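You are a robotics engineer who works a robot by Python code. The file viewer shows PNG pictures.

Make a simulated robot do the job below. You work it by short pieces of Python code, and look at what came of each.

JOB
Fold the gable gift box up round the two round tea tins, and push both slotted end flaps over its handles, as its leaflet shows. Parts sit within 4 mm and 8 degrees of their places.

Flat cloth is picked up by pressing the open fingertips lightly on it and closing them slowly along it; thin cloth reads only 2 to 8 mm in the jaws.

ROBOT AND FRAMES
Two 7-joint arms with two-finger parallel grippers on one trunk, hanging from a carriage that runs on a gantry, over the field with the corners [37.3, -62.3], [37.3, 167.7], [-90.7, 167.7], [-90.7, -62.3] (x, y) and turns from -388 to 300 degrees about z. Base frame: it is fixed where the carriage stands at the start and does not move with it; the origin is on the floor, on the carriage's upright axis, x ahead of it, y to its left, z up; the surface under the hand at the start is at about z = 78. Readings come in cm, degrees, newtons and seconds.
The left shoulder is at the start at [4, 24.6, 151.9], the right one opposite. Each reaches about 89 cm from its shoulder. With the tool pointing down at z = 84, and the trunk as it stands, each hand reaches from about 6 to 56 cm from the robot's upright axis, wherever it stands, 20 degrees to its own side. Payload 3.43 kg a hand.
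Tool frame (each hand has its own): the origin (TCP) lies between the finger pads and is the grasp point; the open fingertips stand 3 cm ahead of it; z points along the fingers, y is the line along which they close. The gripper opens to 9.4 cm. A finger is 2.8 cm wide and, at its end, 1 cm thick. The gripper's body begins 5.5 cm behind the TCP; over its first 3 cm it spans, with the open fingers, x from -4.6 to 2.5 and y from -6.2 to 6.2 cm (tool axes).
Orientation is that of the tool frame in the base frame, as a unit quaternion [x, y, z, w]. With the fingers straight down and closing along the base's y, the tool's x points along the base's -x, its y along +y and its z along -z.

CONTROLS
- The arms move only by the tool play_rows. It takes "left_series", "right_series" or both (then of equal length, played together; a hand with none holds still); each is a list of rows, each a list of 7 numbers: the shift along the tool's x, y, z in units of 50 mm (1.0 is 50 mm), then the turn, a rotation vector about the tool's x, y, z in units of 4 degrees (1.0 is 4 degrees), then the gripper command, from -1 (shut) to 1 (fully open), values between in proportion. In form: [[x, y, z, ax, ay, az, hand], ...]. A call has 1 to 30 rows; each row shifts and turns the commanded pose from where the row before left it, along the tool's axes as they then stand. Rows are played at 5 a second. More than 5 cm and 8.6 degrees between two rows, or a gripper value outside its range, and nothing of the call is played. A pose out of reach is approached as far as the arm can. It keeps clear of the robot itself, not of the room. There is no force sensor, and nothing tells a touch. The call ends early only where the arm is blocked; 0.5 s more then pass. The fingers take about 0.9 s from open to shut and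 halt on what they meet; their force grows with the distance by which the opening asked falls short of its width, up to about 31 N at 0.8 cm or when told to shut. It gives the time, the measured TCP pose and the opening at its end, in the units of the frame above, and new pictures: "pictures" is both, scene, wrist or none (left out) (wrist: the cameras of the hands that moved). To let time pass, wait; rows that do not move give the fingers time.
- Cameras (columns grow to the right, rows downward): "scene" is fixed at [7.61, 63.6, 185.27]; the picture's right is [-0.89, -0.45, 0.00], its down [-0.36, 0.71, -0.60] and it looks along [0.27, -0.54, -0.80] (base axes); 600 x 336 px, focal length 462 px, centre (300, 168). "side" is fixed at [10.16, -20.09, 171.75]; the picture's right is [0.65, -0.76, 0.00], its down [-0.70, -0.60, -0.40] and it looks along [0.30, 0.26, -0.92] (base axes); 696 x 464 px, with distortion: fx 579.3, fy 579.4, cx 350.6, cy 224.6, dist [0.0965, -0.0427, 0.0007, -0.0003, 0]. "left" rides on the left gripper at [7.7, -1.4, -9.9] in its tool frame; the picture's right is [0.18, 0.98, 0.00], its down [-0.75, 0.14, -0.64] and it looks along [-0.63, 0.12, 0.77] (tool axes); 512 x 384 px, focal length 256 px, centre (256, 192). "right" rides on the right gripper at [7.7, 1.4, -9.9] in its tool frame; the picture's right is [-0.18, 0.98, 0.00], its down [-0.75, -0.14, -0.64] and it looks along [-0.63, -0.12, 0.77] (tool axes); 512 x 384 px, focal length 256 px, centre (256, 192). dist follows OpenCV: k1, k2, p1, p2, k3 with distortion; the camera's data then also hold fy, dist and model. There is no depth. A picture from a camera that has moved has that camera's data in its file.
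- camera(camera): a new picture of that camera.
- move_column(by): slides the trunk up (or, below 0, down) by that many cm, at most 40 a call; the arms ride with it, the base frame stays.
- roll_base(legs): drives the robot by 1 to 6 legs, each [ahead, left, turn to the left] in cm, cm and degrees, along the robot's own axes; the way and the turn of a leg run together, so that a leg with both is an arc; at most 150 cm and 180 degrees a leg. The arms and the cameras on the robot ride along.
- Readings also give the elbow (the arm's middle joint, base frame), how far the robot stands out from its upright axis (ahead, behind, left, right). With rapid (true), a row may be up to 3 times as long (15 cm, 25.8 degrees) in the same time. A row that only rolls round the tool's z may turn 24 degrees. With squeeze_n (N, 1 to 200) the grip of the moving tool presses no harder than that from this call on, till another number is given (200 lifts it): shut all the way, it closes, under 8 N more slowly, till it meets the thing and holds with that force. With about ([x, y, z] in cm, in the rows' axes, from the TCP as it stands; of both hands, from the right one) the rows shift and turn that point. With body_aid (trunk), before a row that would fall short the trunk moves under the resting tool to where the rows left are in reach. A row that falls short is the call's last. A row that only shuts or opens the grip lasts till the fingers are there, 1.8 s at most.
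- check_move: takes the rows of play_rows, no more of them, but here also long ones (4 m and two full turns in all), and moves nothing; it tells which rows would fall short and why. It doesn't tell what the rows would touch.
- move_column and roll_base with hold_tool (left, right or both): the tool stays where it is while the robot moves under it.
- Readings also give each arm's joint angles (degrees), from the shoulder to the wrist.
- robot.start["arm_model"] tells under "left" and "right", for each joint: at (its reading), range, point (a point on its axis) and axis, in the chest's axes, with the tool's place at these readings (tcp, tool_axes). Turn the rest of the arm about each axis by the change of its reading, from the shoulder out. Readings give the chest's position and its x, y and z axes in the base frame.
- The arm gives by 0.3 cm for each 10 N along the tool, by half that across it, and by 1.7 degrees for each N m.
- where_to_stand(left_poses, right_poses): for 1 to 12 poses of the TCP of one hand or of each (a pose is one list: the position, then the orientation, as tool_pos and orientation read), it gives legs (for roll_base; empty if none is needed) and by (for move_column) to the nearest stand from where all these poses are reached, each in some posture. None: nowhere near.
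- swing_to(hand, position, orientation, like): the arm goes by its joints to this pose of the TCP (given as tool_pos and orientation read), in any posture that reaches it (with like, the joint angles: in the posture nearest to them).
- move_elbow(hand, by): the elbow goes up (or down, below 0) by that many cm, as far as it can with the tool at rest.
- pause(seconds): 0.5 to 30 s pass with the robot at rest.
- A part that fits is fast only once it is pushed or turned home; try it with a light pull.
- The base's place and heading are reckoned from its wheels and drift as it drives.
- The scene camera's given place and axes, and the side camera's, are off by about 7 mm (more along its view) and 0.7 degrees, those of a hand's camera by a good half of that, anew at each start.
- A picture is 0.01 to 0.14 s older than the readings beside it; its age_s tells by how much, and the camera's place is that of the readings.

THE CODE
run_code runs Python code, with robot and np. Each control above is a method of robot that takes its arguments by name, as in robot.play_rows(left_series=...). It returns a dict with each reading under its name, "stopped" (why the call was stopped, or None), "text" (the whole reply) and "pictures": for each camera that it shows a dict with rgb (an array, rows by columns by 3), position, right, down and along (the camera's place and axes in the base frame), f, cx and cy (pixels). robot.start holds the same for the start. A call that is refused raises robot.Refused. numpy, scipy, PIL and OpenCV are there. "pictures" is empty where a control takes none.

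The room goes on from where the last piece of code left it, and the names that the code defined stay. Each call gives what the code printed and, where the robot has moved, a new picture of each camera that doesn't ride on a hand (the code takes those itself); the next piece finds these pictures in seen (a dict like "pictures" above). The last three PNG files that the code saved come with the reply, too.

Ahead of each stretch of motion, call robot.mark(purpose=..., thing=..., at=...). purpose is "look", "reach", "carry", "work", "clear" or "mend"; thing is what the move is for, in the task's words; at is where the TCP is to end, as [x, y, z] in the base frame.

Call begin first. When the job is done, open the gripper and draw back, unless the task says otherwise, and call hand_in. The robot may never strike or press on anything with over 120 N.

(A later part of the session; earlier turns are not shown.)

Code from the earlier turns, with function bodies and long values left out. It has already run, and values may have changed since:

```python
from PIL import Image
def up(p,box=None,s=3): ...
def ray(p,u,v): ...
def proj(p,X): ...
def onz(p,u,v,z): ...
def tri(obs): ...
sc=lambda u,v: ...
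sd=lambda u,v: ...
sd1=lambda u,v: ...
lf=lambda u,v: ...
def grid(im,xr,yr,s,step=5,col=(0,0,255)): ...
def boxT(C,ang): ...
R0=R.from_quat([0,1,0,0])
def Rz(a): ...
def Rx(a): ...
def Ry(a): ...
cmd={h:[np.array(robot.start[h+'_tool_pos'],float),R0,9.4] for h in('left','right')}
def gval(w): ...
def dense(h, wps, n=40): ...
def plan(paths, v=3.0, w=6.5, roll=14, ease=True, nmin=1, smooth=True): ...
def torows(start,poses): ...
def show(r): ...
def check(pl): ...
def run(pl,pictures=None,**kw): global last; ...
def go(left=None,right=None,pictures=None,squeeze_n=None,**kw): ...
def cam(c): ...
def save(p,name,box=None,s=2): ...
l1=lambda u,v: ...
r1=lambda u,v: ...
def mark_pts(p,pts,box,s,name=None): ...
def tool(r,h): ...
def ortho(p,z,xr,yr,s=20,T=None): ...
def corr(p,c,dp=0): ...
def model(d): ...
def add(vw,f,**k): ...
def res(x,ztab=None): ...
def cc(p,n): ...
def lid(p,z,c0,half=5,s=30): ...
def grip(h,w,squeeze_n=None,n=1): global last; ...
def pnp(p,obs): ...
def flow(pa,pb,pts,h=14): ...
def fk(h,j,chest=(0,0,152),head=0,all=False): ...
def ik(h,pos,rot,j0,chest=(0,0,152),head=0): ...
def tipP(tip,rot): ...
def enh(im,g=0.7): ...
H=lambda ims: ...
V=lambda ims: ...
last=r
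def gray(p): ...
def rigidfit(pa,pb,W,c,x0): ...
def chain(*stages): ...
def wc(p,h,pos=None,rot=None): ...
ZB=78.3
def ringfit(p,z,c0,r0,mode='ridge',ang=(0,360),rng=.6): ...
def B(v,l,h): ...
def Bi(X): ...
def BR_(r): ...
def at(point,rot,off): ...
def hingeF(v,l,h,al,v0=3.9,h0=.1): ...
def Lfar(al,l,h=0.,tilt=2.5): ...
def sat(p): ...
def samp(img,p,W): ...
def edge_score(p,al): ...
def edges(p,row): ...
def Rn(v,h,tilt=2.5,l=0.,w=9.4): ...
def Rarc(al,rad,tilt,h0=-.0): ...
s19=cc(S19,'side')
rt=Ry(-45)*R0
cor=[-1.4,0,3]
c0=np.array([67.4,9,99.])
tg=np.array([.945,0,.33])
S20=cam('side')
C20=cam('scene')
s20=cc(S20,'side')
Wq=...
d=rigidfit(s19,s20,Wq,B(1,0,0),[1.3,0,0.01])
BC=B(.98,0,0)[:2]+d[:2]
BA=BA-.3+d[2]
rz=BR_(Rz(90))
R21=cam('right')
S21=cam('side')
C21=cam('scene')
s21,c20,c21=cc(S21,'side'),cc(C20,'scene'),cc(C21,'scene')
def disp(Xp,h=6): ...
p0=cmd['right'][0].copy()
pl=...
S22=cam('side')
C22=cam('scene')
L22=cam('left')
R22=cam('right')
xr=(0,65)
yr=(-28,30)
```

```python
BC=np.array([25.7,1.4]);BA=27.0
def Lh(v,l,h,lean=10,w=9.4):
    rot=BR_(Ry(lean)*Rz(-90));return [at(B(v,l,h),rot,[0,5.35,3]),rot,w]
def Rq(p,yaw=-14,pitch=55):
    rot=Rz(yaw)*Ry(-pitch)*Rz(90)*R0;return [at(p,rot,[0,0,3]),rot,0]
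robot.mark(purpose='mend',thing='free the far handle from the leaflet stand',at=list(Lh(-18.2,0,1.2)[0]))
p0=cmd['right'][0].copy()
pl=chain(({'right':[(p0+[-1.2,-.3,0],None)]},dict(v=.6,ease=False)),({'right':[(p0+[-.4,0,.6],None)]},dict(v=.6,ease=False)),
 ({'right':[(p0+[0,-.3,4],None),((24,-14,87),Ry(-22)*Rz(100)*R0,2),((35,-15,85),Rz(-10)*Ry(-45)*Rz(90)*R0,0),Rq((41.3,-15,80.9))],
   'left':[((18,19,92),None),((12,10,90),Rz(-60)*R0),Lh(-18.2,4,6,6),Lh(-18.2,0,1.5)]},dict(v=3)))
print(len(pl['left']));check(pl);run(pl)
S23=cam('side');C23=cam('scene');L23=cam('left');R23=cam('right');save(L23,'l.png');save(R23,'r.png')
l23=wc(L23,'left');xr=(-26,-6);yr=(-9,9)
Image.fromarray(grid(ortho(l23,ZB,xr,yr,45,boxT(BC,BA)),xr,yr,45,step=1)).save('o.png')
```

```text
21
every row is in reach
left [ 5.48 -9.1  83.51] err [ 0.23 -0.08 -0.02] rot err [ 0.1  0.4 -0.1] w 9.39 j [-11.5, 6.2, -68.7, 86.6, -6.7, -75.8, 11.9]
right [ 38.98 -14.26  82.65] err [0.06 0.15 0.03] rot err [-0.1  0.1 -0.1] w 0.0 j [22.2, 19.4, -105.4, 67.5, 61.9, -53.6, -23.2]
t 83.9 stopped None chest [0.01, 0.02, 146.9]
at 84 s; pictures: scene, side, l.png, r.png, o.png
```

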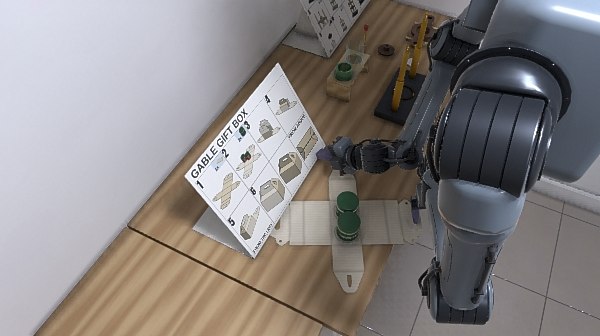

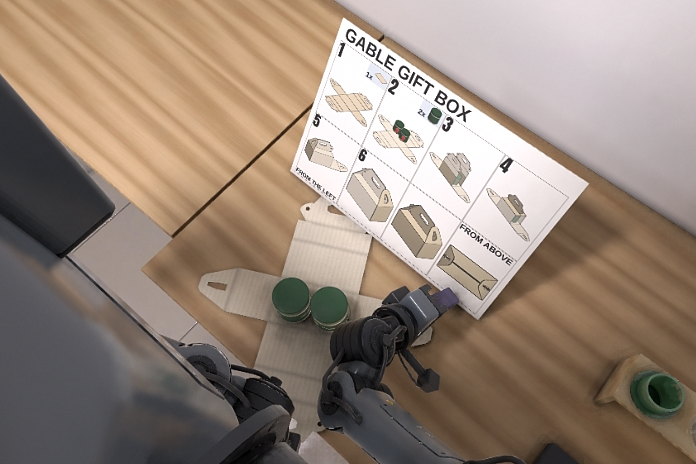

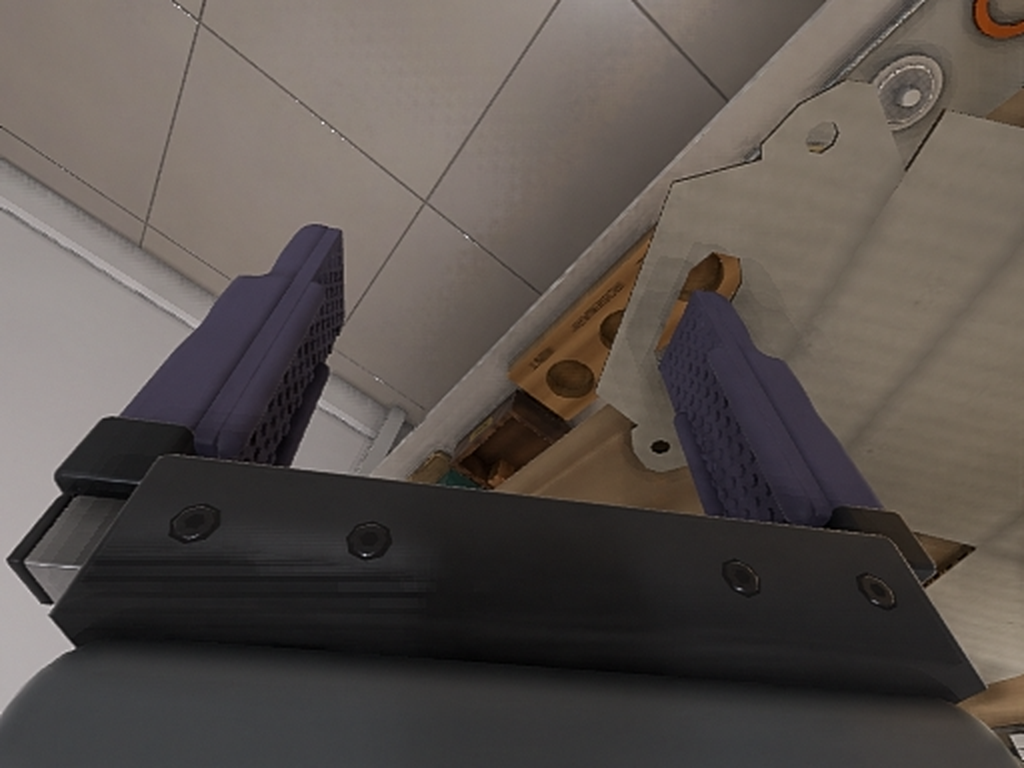

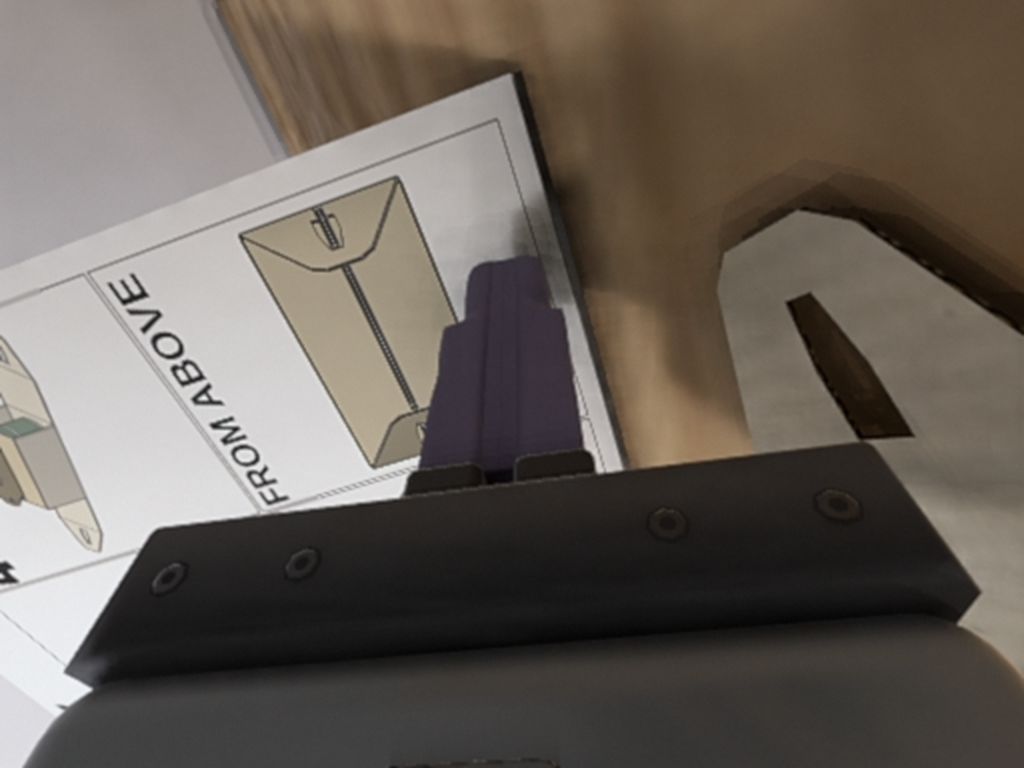

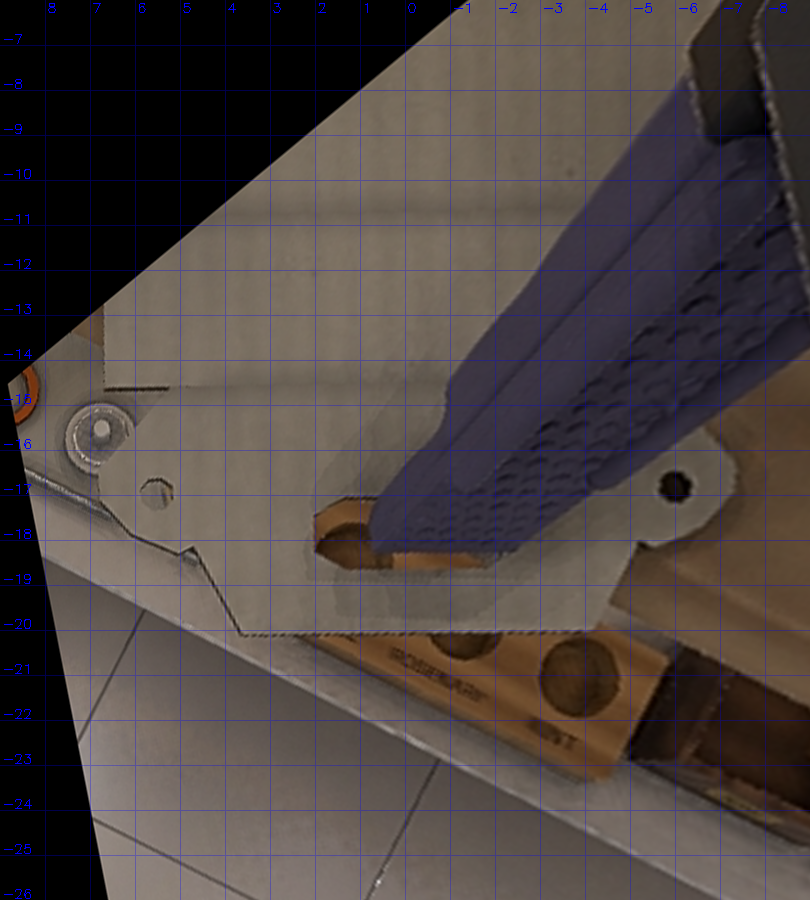

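```python
BC=B(.36,-.15,0)[:2];hole=B(-18.2,0,0);BA=27.6;BC=hole[:2]+18.2*np.array([np.cos(np.radians(BA)),np.sin(np.radians(BA))])
robot.mark(purpose='mend',thing='free the far handle from the leaflet stand',at=list(Rq((45,-15.9,80.6))[0]))
run({'left':[Lh(-18.05,0,1.0),Lh(-18.15,0,.3),Lh(-18.28,0,-.5),Lh(-18.42,0,-1.3),Lh(-18.5,0,-1.6)],'right':[Rq((41.3+.25*i,-15-.06*i,80.9)) for i in range(1,6)]})
La=cam('left');save(La,'l0.png')
qd=np.array([np.cos(np.radians(-14)),np.sin(np.radians(-14)),0]);q0=np.array([42.55,-15.3,80.9])
go(left=[Lh(-18.7,.5,-1.6)],right=[Rq(q0+2.0*qd+[0,0,-.2])],v=.4,ease=False)
S24=cam('side');L24=cam('left');R24=cam('right');save(L24,'l.png')
xr=(34,50);yr=(-3,20)
Image.fromarray(H([grid(ortho(cc(q,'side'),78.3,xr,yr,36),xr,yr,36,step=2) for q in (S23,S24)])).save('c.png')
```

```text
left [ 5.42 -9.15 80.46] err [0.02 0.02 0.03] rot err [ 0.2  0.1 -0.1] w 9.39 j [-10.3, 4.4, -68.8, 79.4, -6.1, -70.6, 11.8]
right [ 40.28 -14.67  82.59] err [ 0.11  0.04 -0.03] rot err [-0.1  0.1 -0.1] w 0.0 j [22.6, 19.6, -103.9, 66.8, 59.3, -52.9, -22.0]
t 85.4 stopped None chest [0.02, 0.03, 146.9]
left [ 5.83 -9.13 80.53] err [ 0.84 -0.31  0.1 ] rot err [-0.4 -0.8 -0.5] w 9.39 j [-9.8, 5.0, -69.7, 79.9, -5.5, -70.0, 11.7]
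right [ 41.16 -14.71  82.63] err [-0.95  0.48  0.21] rot err [0.5 0.2 0.4] w 0.0 j [23.0, 20.1, -102.5, 66.8, 56.7, -51.7, -21.0]
t 87.5 stopped None chest [0.0, 0.0, 146.9]
at 87 s; pictures: scene, side, l0.png, l.png, c.png
```

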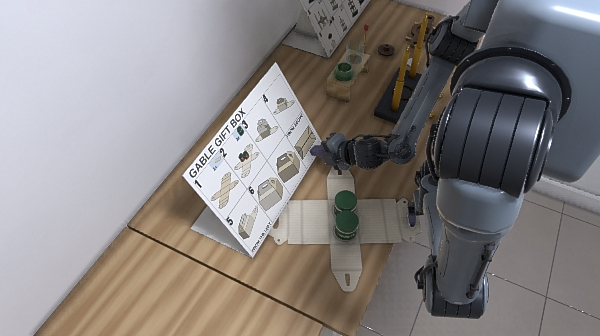

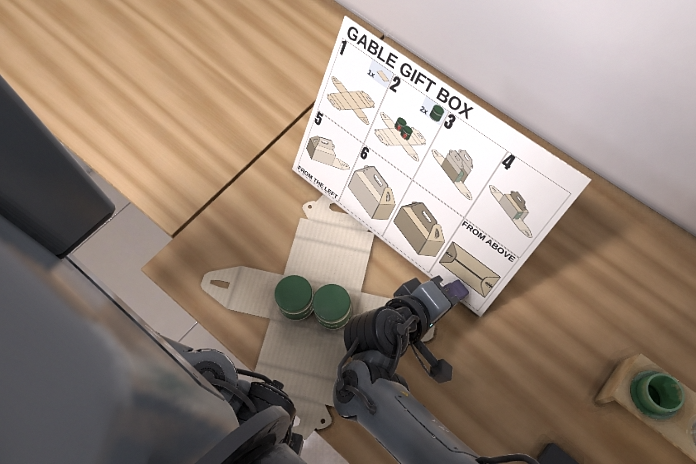

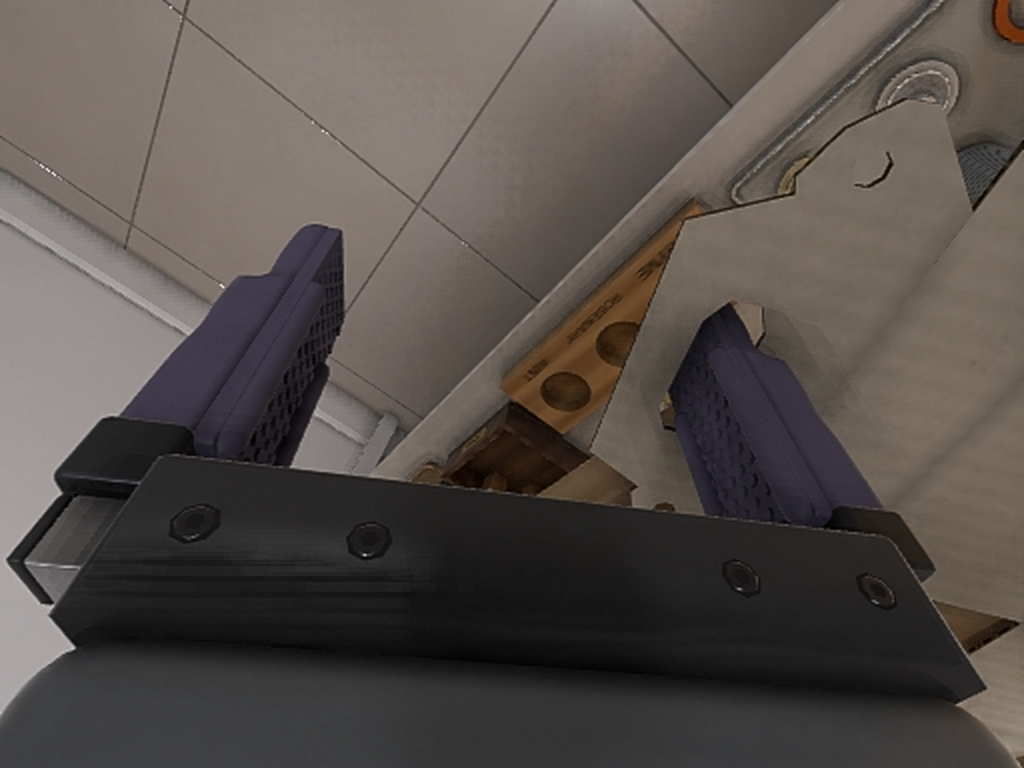

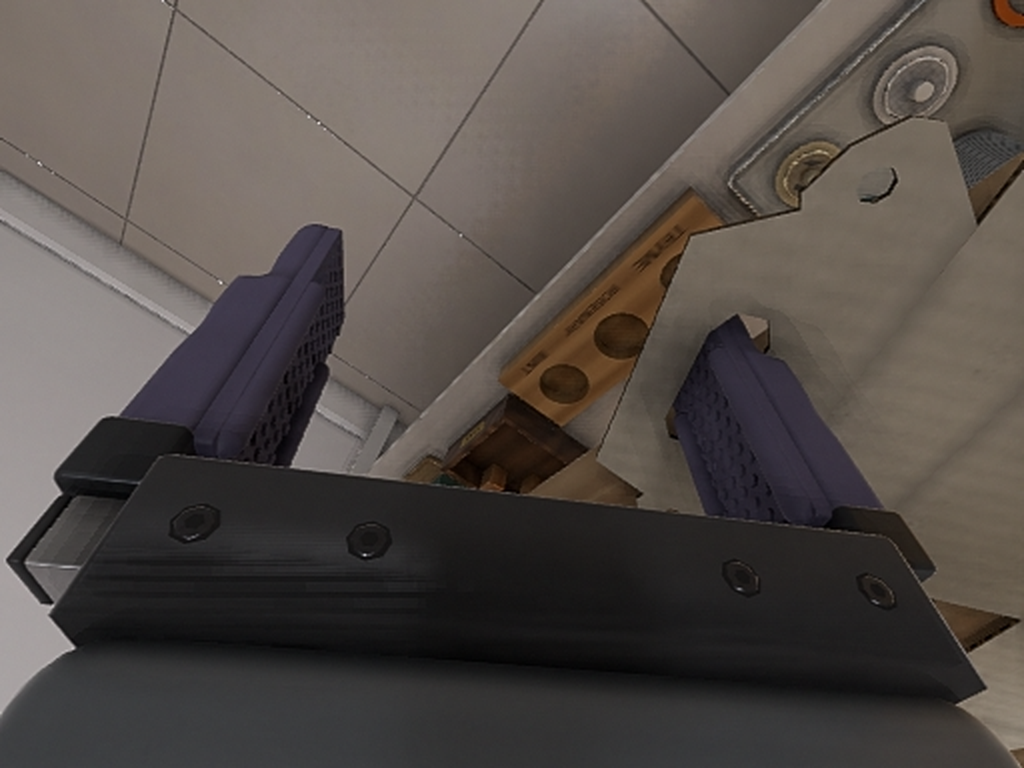

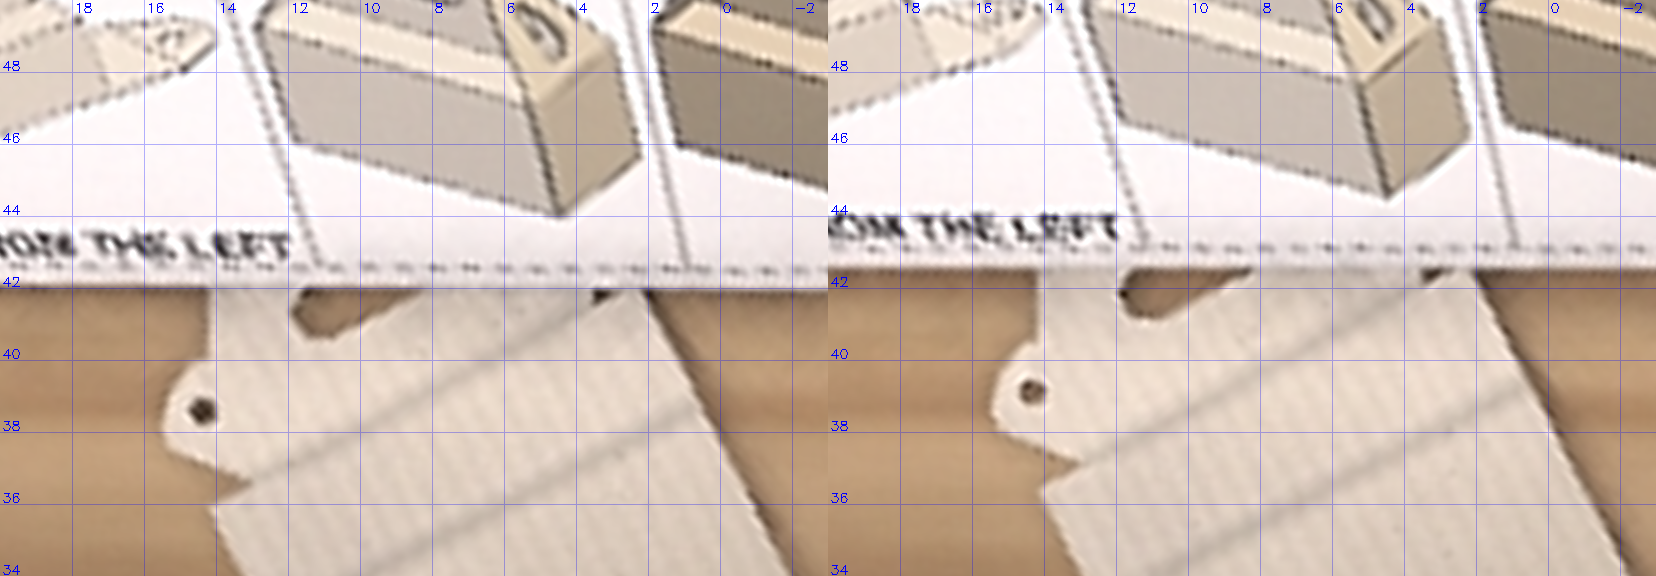

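```python
for h in('left','right'):
    p,r=fk(h,last[h+'_joint angles'],np.array(last['chest position']));print(h,'fk-cmd',p-cmd[h][0],'meas-cmd',np.array(last[h+'_tool_pos'])-cmd[h][0],np.degrees((r*cmd[h][1].inv()).as_rotvec()))
def jac(h,j):
    j=np.array(j,float);p0,r0=fk(h,j);J=[]
    for i in range(7):
        k=j.copy();k[i]+=.1;p,r=fk(h,k);J.append(np.r_[(p-p0)/100,(r*r0.inv()).as_rotvec()]/np.radians(.1))
    return np.array(J).T
np.set_printoptions(precision=3)
for h,F in(('left',[.94,-.34,0]),('right',[-.94,.34,0.1])):
    J=jac(h,last[h+'_joint angles']);off=(cmd[h][1].apply([0,4.87,1.4] if h=='left' else [0,0,3]))/100
    print(h,'torque per N',J.T@np.r_[F,np.cross(off,F)])
J=jac('left',robot.start['left_joint angles']);print(J)
np.set_printoptions(precision=2)
def relturn(Sa,Sb,x0=(0,0,0),x1=None):
    a,b=cc(Sa,'side'),cc(Sb,'side')
    return rigidfit(a,b,WL,KK,list(x0)),rigidfit(a,b,WB,KK,list(x1 or x0))
KK=np.array([42,9,0.])
WL=np.array([np.array([42,21.4,78.5])+np.array([-.005,-1,0])*a+np.array([.5,0,.866])*b for a in np.arange(.5,41,.2) for b in np.arange(.3,27,.2) if a<28 or b>10])
WB=boxT(BC,BA)(np.array([[v,l,78.3] for v in np.arange(-10,17.5,.12) for l in np.arange(4.5,21,.12) if (v>7 and l<8) or (abs(v)<5 and l>12) or (v<-4 and l<8)]))
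print(relturn(S23,S24,(.55,0.01,.2)))
```

```text
left fk-cmd [ 0.79 -0.26  0.02] meas-cmd [ 0.84 -0.31  0.1 ] [-0.32 -0.76 -0.52]
right fk-cmd [-0.93  0.54  0.13] meas-cmd [-0.95  0.48  0.21] [0.5  0.25 0.56]
left torque per N [ 0.646 -0.277  0.288  0.258  0.088  0.117 -0.036]
right torque per N [-0.581 -0.302 -0.306  0.274 -0.107 -0.016  0.   ]
[[ 0.433  0.082  0.073  0.154  0.014  0.181 -0.   ]
 [ 0.     0.648  0.244 -0.045  0.045 -0.057  0.   ]
 [ 0.541 -0.14  -0.     0.362  0.     0.     0.   ]
 [-0.     0.862 -0.5   -0.286 -0.158 -0.301 -0.   ]
 [-1.     0.     0.151 -0.958  0.049 -0.954 -0.   ]
 [-0.     0.506  0.853  0.002  0.986 -0.     1.   ]]
(array([ 0.53, -0.01,  0.31,  0.99]), array([ 0.53, -0.03,  0.1 ,  0.99]))
at 87 s; pictures: none, as the robot has not moved
```

```python
lp=cmd['left'][0].copy()
r=go(left=[(lp-.9*qd,None)],right=[Rq(q0+3.1*qd+[0,0,-.4])],v=.22,ease=False)
S25=cam('side');L25=cam('left');R25=cam('right')
print(relturn(S24,S25,(.1,0.01,.3),(.1,.01,-.2)))
Image.fromarray(H([grid(ortho(cc(q,'side'),78.3,xr,yr,36),xr,yr,36,step=2) for q in (S24,S25)])).save('c.png')
Image.fromarray(H([np.array(up(q,None,1.7)) for q in(L25,R25)])).save('l.png')
```

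```text
left [ 5.69 -9.05 80.52] err [ 1.57 -0.45  0.09] rot err [-0.7 -1.7 -1. ] w 9.4 j [-9.3, 5.8, -71.2, 80.5, -4.5, -69.6, 11.7]
right [ 41.36 -14.77  82.48] err [-1.81  0.69  0.26] rot err [0.7 0.5 1.2] w 0.0 j [23.1, 20.6, -102.0, 67.3, 55.5, -51.1, -20.6]
t 89.1 stopped None chest [0.01, -0.02, 146.91]
(array([ 0.06, -0.  ,  0.27,  0.99]), array([ 0.05, -0.01, -0.15,  0.99]))
at 89 s; pictures: scene, side, c.png, l.png
```

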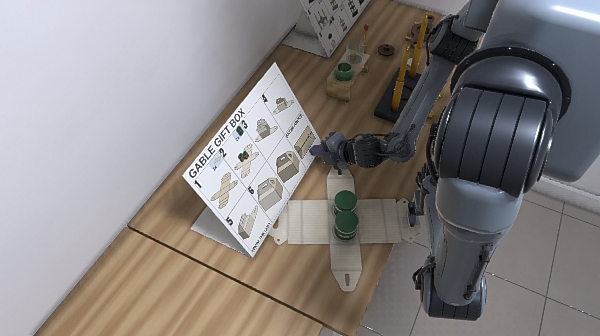

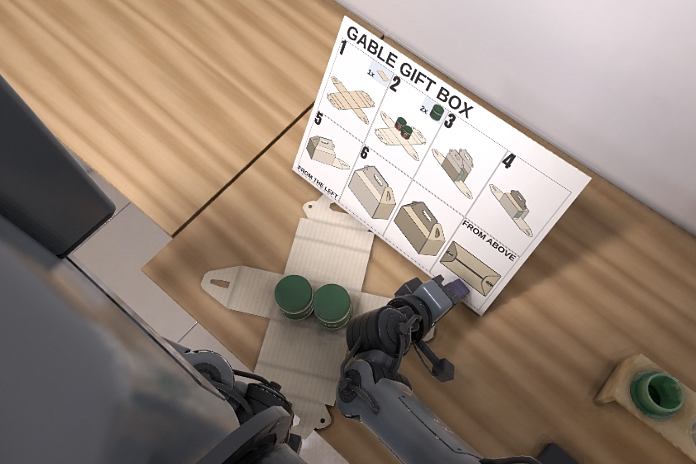

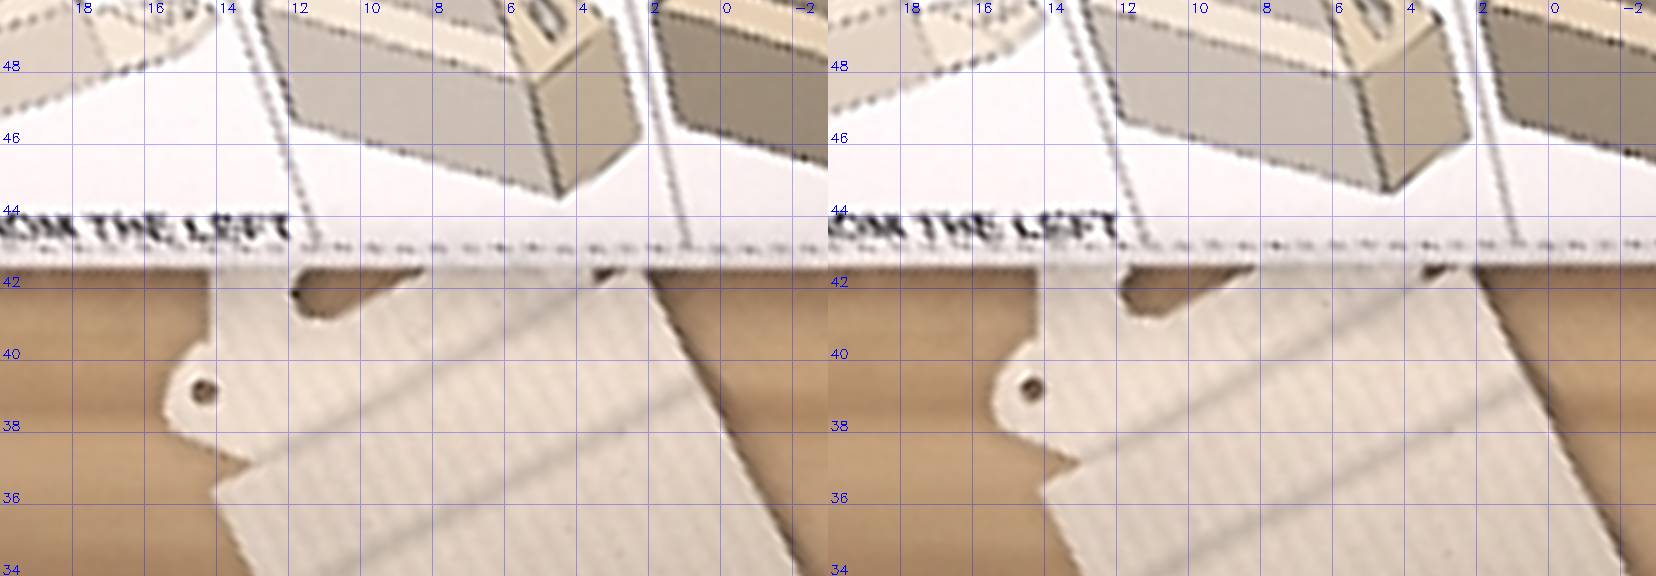

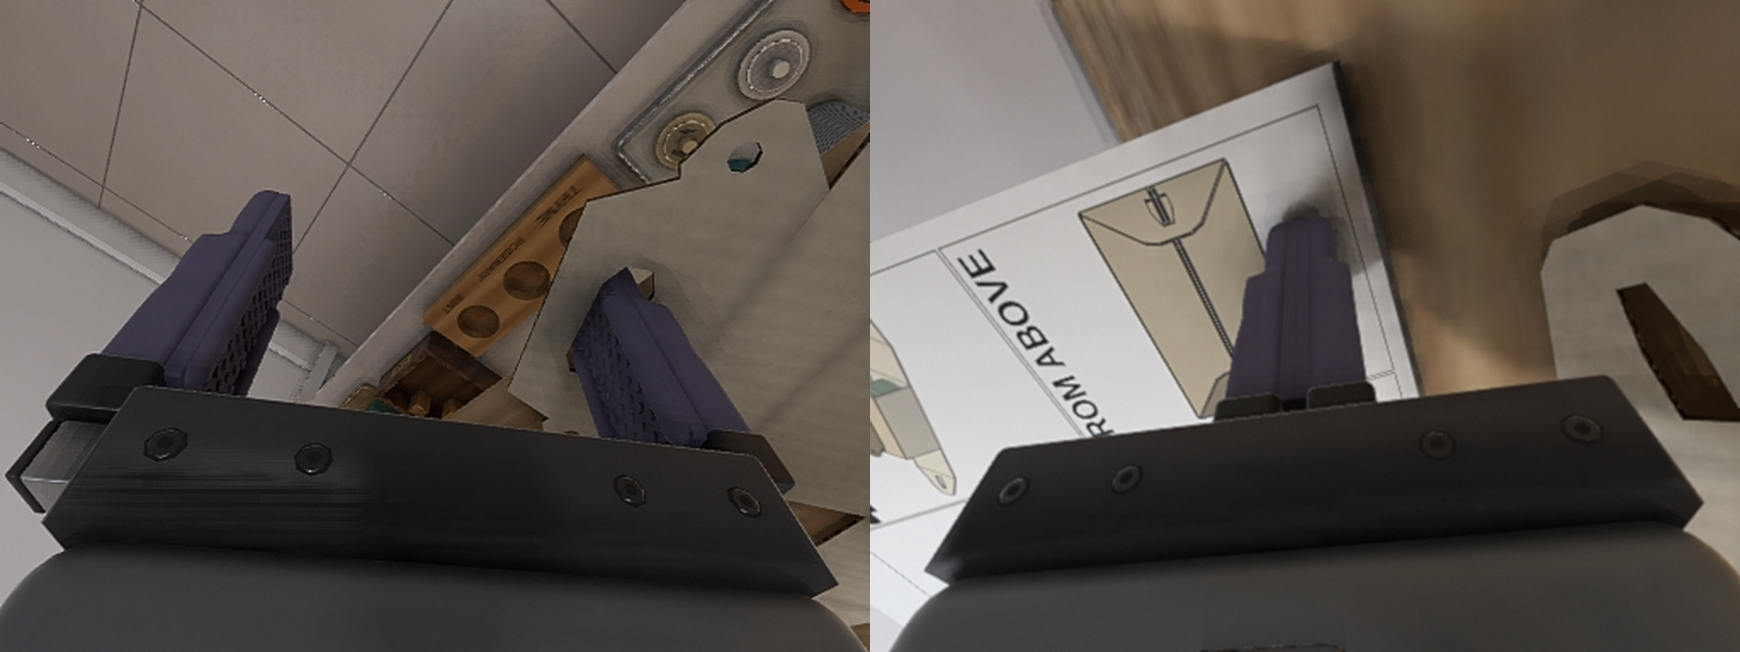

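```python
t0=last['time'];r=robot.pause(seconds=5);last=r;show(r)
S26=cam('side');print(r['time']-t0,relturn(S25,S26,(.05,0.01,.5),(.05,.01,-.4)))
```

```text
left [ 5.52 -8.9  80.44] err [ 1.4  -0.3   0.01] rot err [-0.5 -1.5 -0.9] w 9.4 j [-9.4, 5.9, -71.2, 80.6, -4.5, -69.7, 11.8]
right [ 41.66 -14.81  82.53] err [-1.51  0.65  0.31] rot err [0.7 0.4 1.1] w 0.0 j [23.2, 20.5, -101.8, 66.9, 55.3, -51.0, -20.4]
t 94.1 stopped None chest [0.03, 0.01, 146.9]
5.0 (array([ 0.06, -0.05,  0.67,  0.99]), array([-0.02, -0.04, -0.31,  1.  ]))
at 94 s; pictures: scene, side
```

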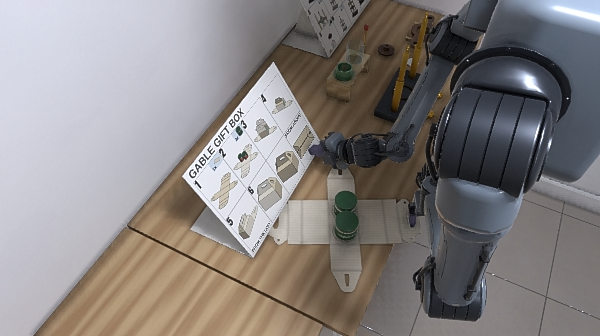

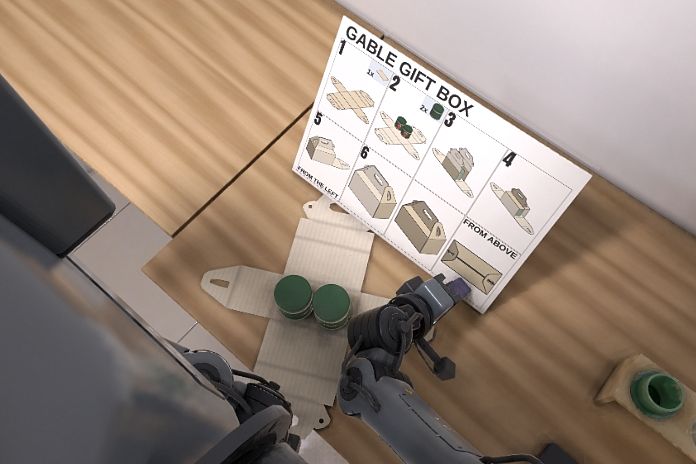

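```python
offL=np.array([0,4.87,1.4]);offR=np.array([0,0,3.])
def PQ(r):
    p,q=tool(r,'left');Pp=p+q.apply(offL);p,q=tool(r,'right');return Pp,p+q.apply(offR)
P0,Q0=PQ(last);K0=np.array([42.6,11.,0]);rotL0=cmd['left'][1];rotR0=cmd['right'][1]
zP=(cmd['left'][0]+rotL0.apply(offL))[2];zQ=(cmd['right'][0]+rotR0.apply(offR))[2]
print(P0,Q0,zP,zQ)
def conf(phi):
    a=Rz(-.68*phi).apply((K0-P0)*[1,1,0]);Pp=np.array([P0[0]-.015*phi,K0[1]-.08*phi-a[1],0]);K=Pp+a
    Q=K+Rz(.32*phi).apply((Q0-K0)*[1,1,0]);return Pp,K,Q
phis=np.arange(-5,60,.1);lens=np.array([np.linalg.norm(conf(f)[2]-conf(f)[0]) for f in phis])
def phi_of(r): a,b=PQ(r);return float(np.interp(np.linalg.norm((b-a)[:2]),lens,phis))
def load(r):
    a,b=PQ(r);u=(b-a)*[1,1,0];u/=np.linalg.norm(u)
    return round((np.array(r['left_tool_pos'])-cmd['left'][0])@u,2),round(-(np.array(r['right_tool_pos'])-cmd['right'][0])@u,2)
def twist_pose(phi,dl,dr):
    Pp,K,Q=conf(phi);u=(Q-Pp)/np.linalg.norm(Q-Pp);rl_=Rz(-.68*phi)*rotL0
    return [at(Pp-dl*u+[0,0,zP],rl_,offL),rl_,9.4],[at(Q+dr*u+[0,0,zQ-.01*phi],rotR0,offR),rotR0,0]
import io,contextlib
def twist(ncalls,rate,dl=1.9,dr=2.2,n=25):
    for i in range(ncalls):
        f0=phi_of(last);t0=last['time']
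        a,b=twist_pose(f0+rate*n/5,dl,dr)
        pl=plan({'left':[a],'right':[b]},nmin=n,ease=False)
        with contextlib.redirect_stdout(io.StringIO()): r=run(pl)
        f1=phi_of(r);ld=load(r);new=(f1-f0)/(r['time']-t0)
        print('phi %.1f rate %.2f load'%(f1,new),ld,'zerr',round(r['left_tool_pos'][2]-cmd['left'][0][2],2),round(r['right_tool_pos'][2]-cmd['right'][0][2],2),r['stopped'])
        if r['stopped'] or ld[1]>2.7 or ld[1]<1.0: break
        rate=min(1.0,new*(dl+dr)/max(1,sum(ld)))
    return rate
print(load(last))
Rref=cam('right')
rate=twist(3,.22)
S27=cam('side');L27=cam('left');R27=cam('right')
def look(Sx,Lx,Rx_):
    xr=(18,58);yr=(-24,26)
    Image.fromarray(H([grid(ortho(cc(Sx,'side'),78.3,xr,yr,22),xr,yr,22,step=5),V([np.array(up(q,None,1.15)) for q in(Lx,Rx_)])])).save('c.png')
look(S27,L27,R27)
```

```text
[ 9.65 -6.88 78.31] [ 44.04 -15.34  80.79] 78.20904353009968 80.5
(np.float64(1.43), np.float64(1.62))
phi 1.5 rate 0.27 load (np.float64(1.75), np.float64(2.02)) zerr 0.18 0.24 None
phi 2.5 rate 0.20 load (np.float64(1.73), np.float64(2.41)) zerr 0.26 0.29 None
phi 3.2 rate 0.13 load (np.float64(1.68), np.float64(2.4)) zerr 0.11 0.41 None
at 110 s; pictures: scene, side, c.png
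```

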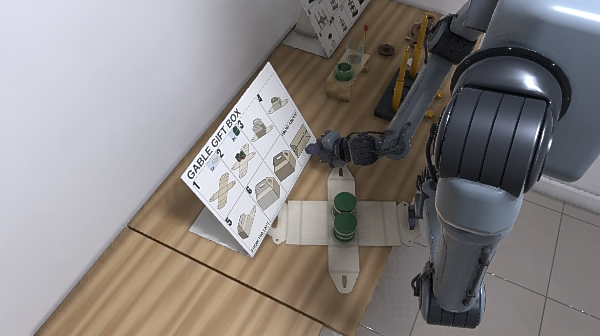

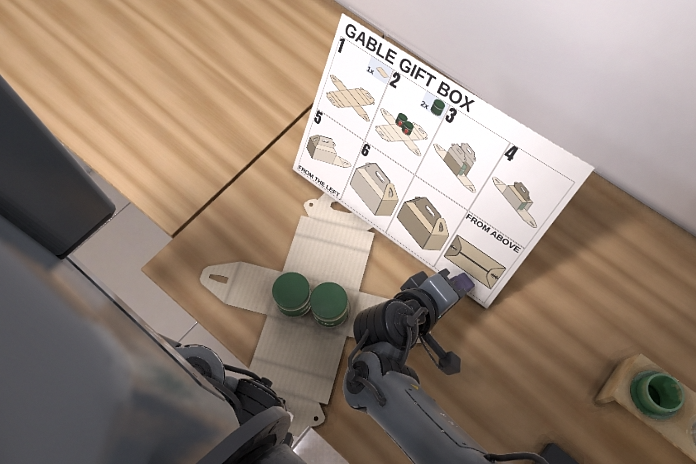

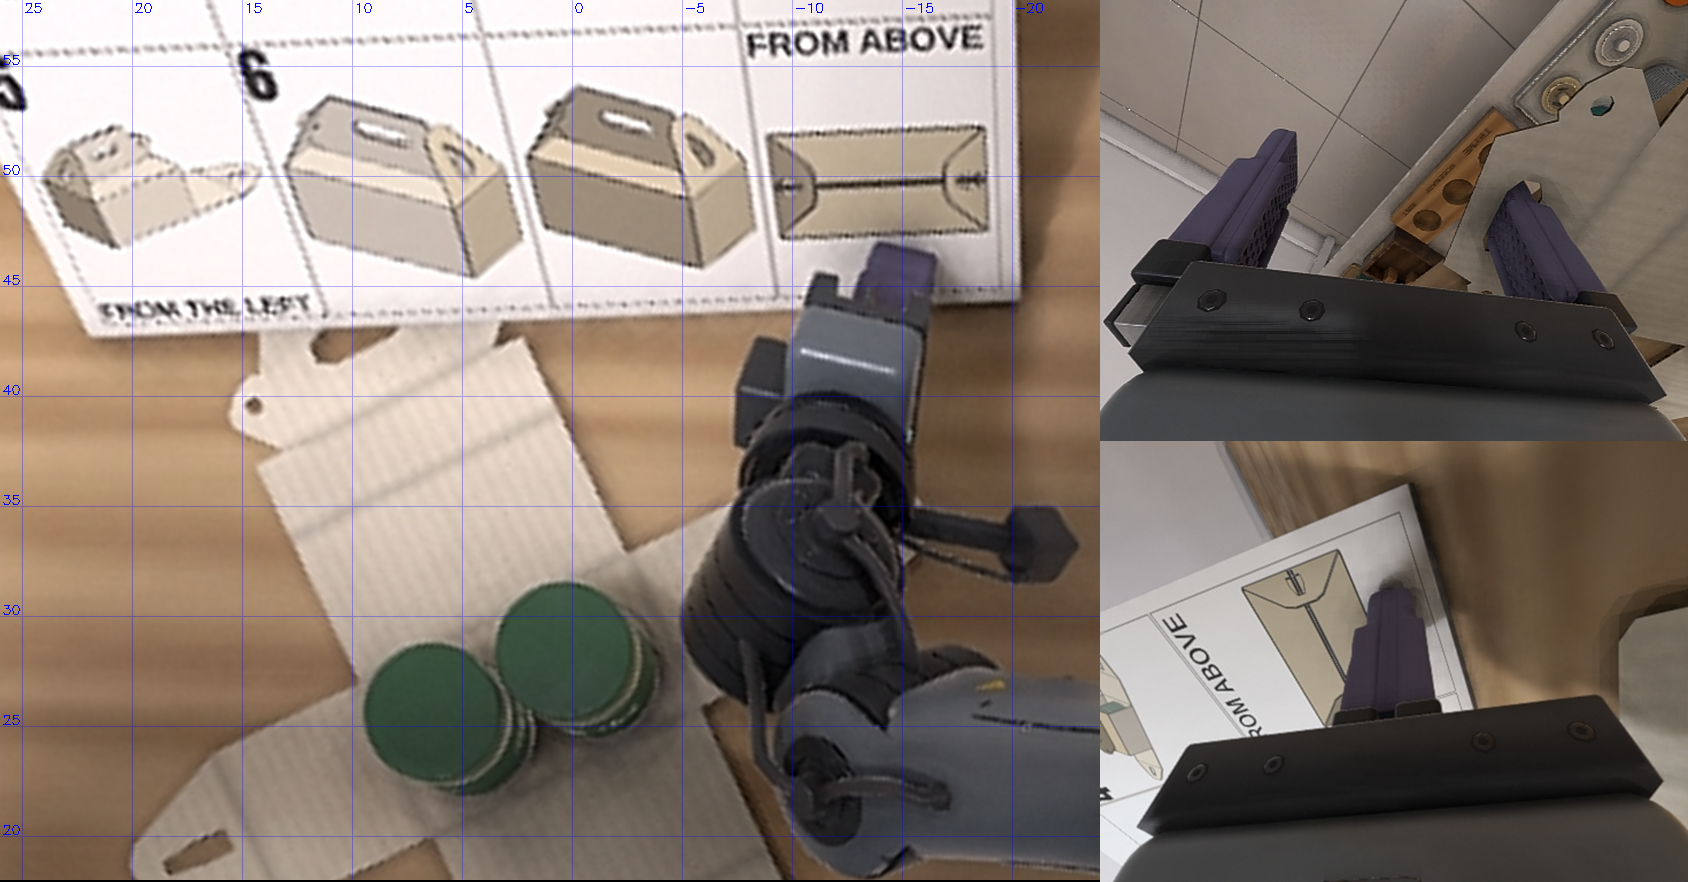

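```python
rate=twist(7,.19,dl=1.8,dr=2.25)
S28=cam('side');L28=cam('left');R28=cam('right');look(S28,L28,R28)
```

```text
phi 3.5 rate 0.06 load (np.float64(1.89), np.float64(2.31)) zerr 0.14 0.38 None
phi 4.2 rate 0.13 load (np.float64(1.86), np.float64(1.87)) zerr 0.12 0.31 None
phi 5.3 rate 0.21 load (np.float64(1.69), np.float64(2.05)) zerr 0.1 0.24 None
phi 6.0 rate 0.15 load (np.float64(1.96), np.float64(2.1)) zerr 0.08 0.33 None
phi 6.2 rate 0.04 load (np.float64(1.87), np.float64(2.26)) zerr 0.11 0.44 None
phi 7.4 rate 0.23 load (np.float64(1.57), np.float64(1.94)) zerr -0.1 0.37 None
phi 8.4 rate 0.19 load (np.float64(1.94), np.float64(2.08)) zerr 0.07 0.4 None
at 146 s; pictures: scene, side, c.png
```

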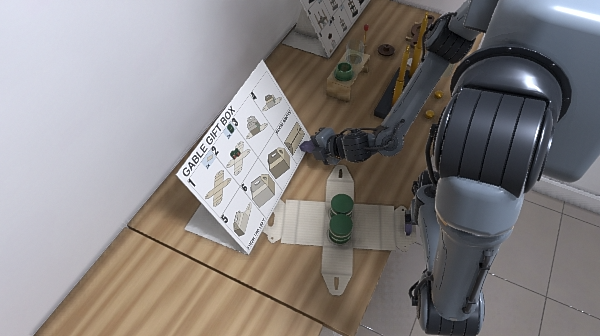

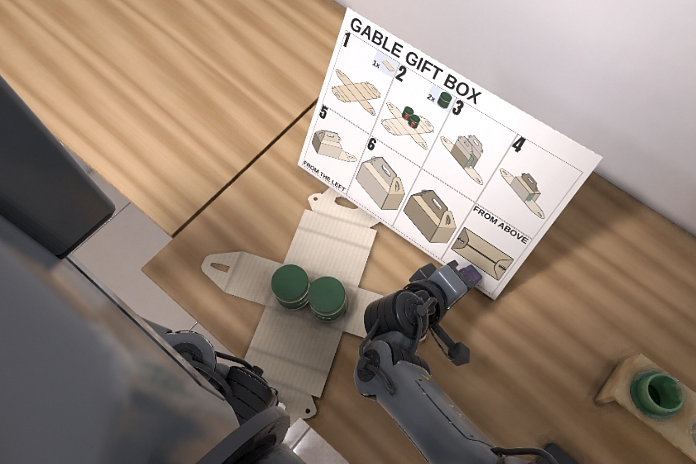

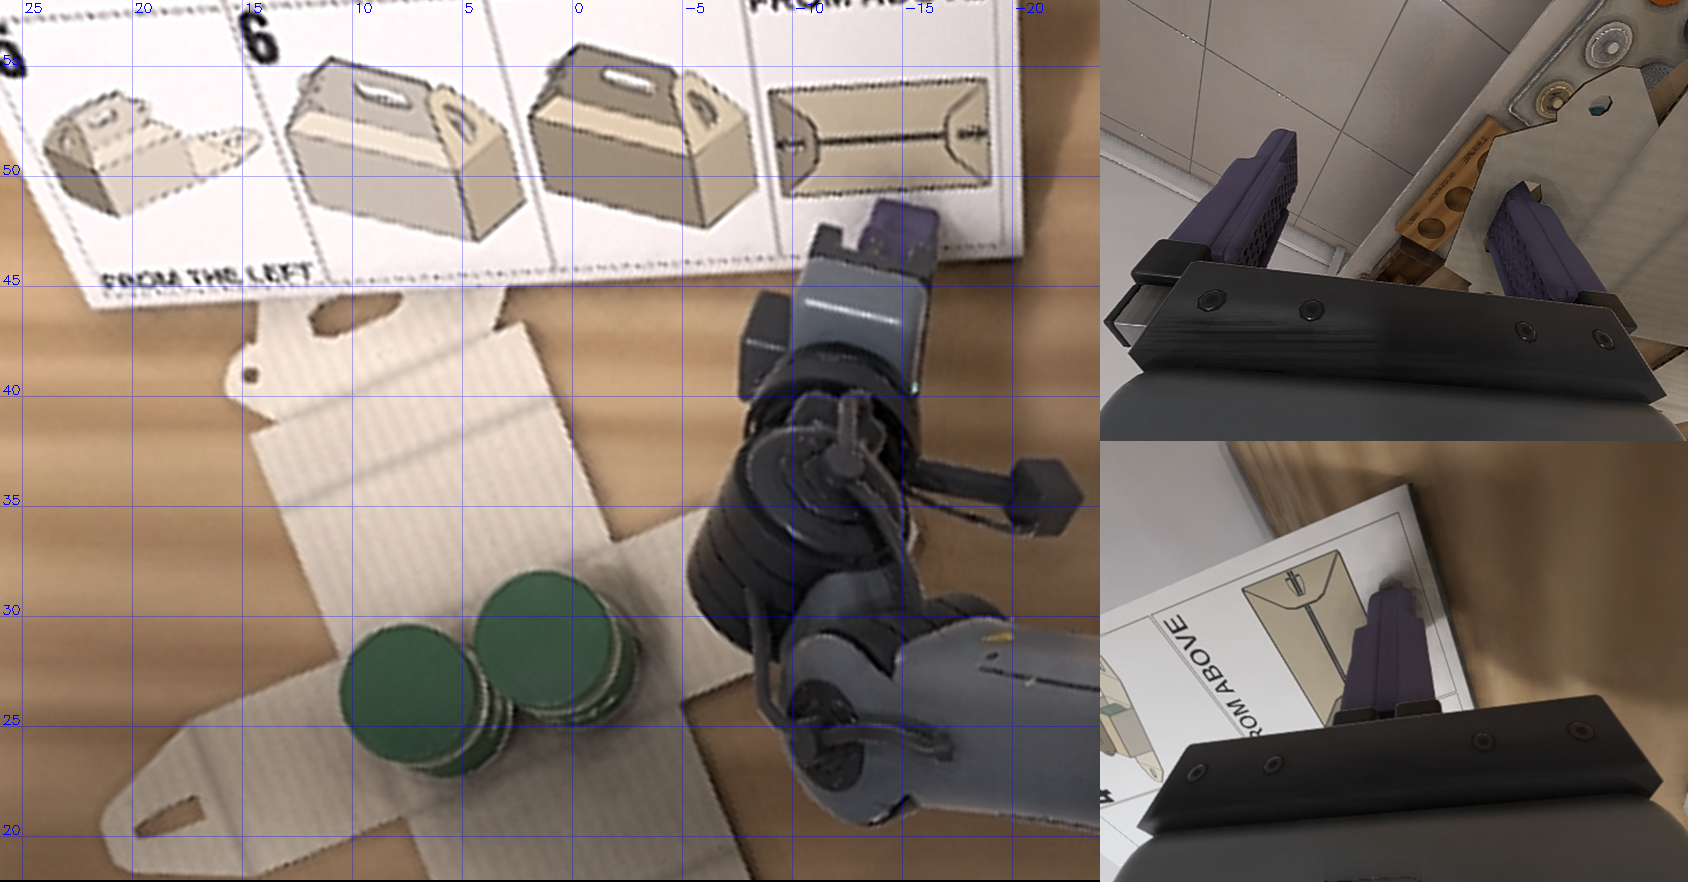

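```python
rate=twist(9,.17,dl=1.85,dr=2.2,n=30)
S29=cam('side');L29=cam('left');R29=cam('right');look(S29,L29,R29)
```

```text
phi 8.8 rate 0.06 load (np.float64(1.96), np.float64(2.2)) zerr -0.16 0.46 None
phi 9.4 rate 0.11 load (np.float64(1.67), np.float64(2.08)) zerr -0.08 0.36 None
phi 10.2 rate 0.12 load (np.float64(1.8), np.float64(2.08)) zerr 0.02 0.49 None
phi 10.6 rate 0.07 load (np.float64(1.81), np.float64(2.18)) zerr 0.15 0.41 None
phi 10.6 rate 0.01 load (np.float64(1.88), np.float64(2.11)) zerr 0.04 0.41 None
phi 10.7 rate 0.01 load (np.float64(1.99), np.float64(1.89)) zerr 0.08 0.33 None
phi 10.7 rate -0.00 load (np.float64(2.04), np.float64(1.86)) zerr 0.09 0.38 None
phi 10.6 rate -0.02 load (np.float64(2.06), np.float64(1.87)) zerr 0.15 0.44 None
phi 10.6 rate 0.01 load (np.float64(2.06), np.float64(1.76)) zerr 0.14 0.43 None
at 201 s; pictures: scene, side, c.png
```

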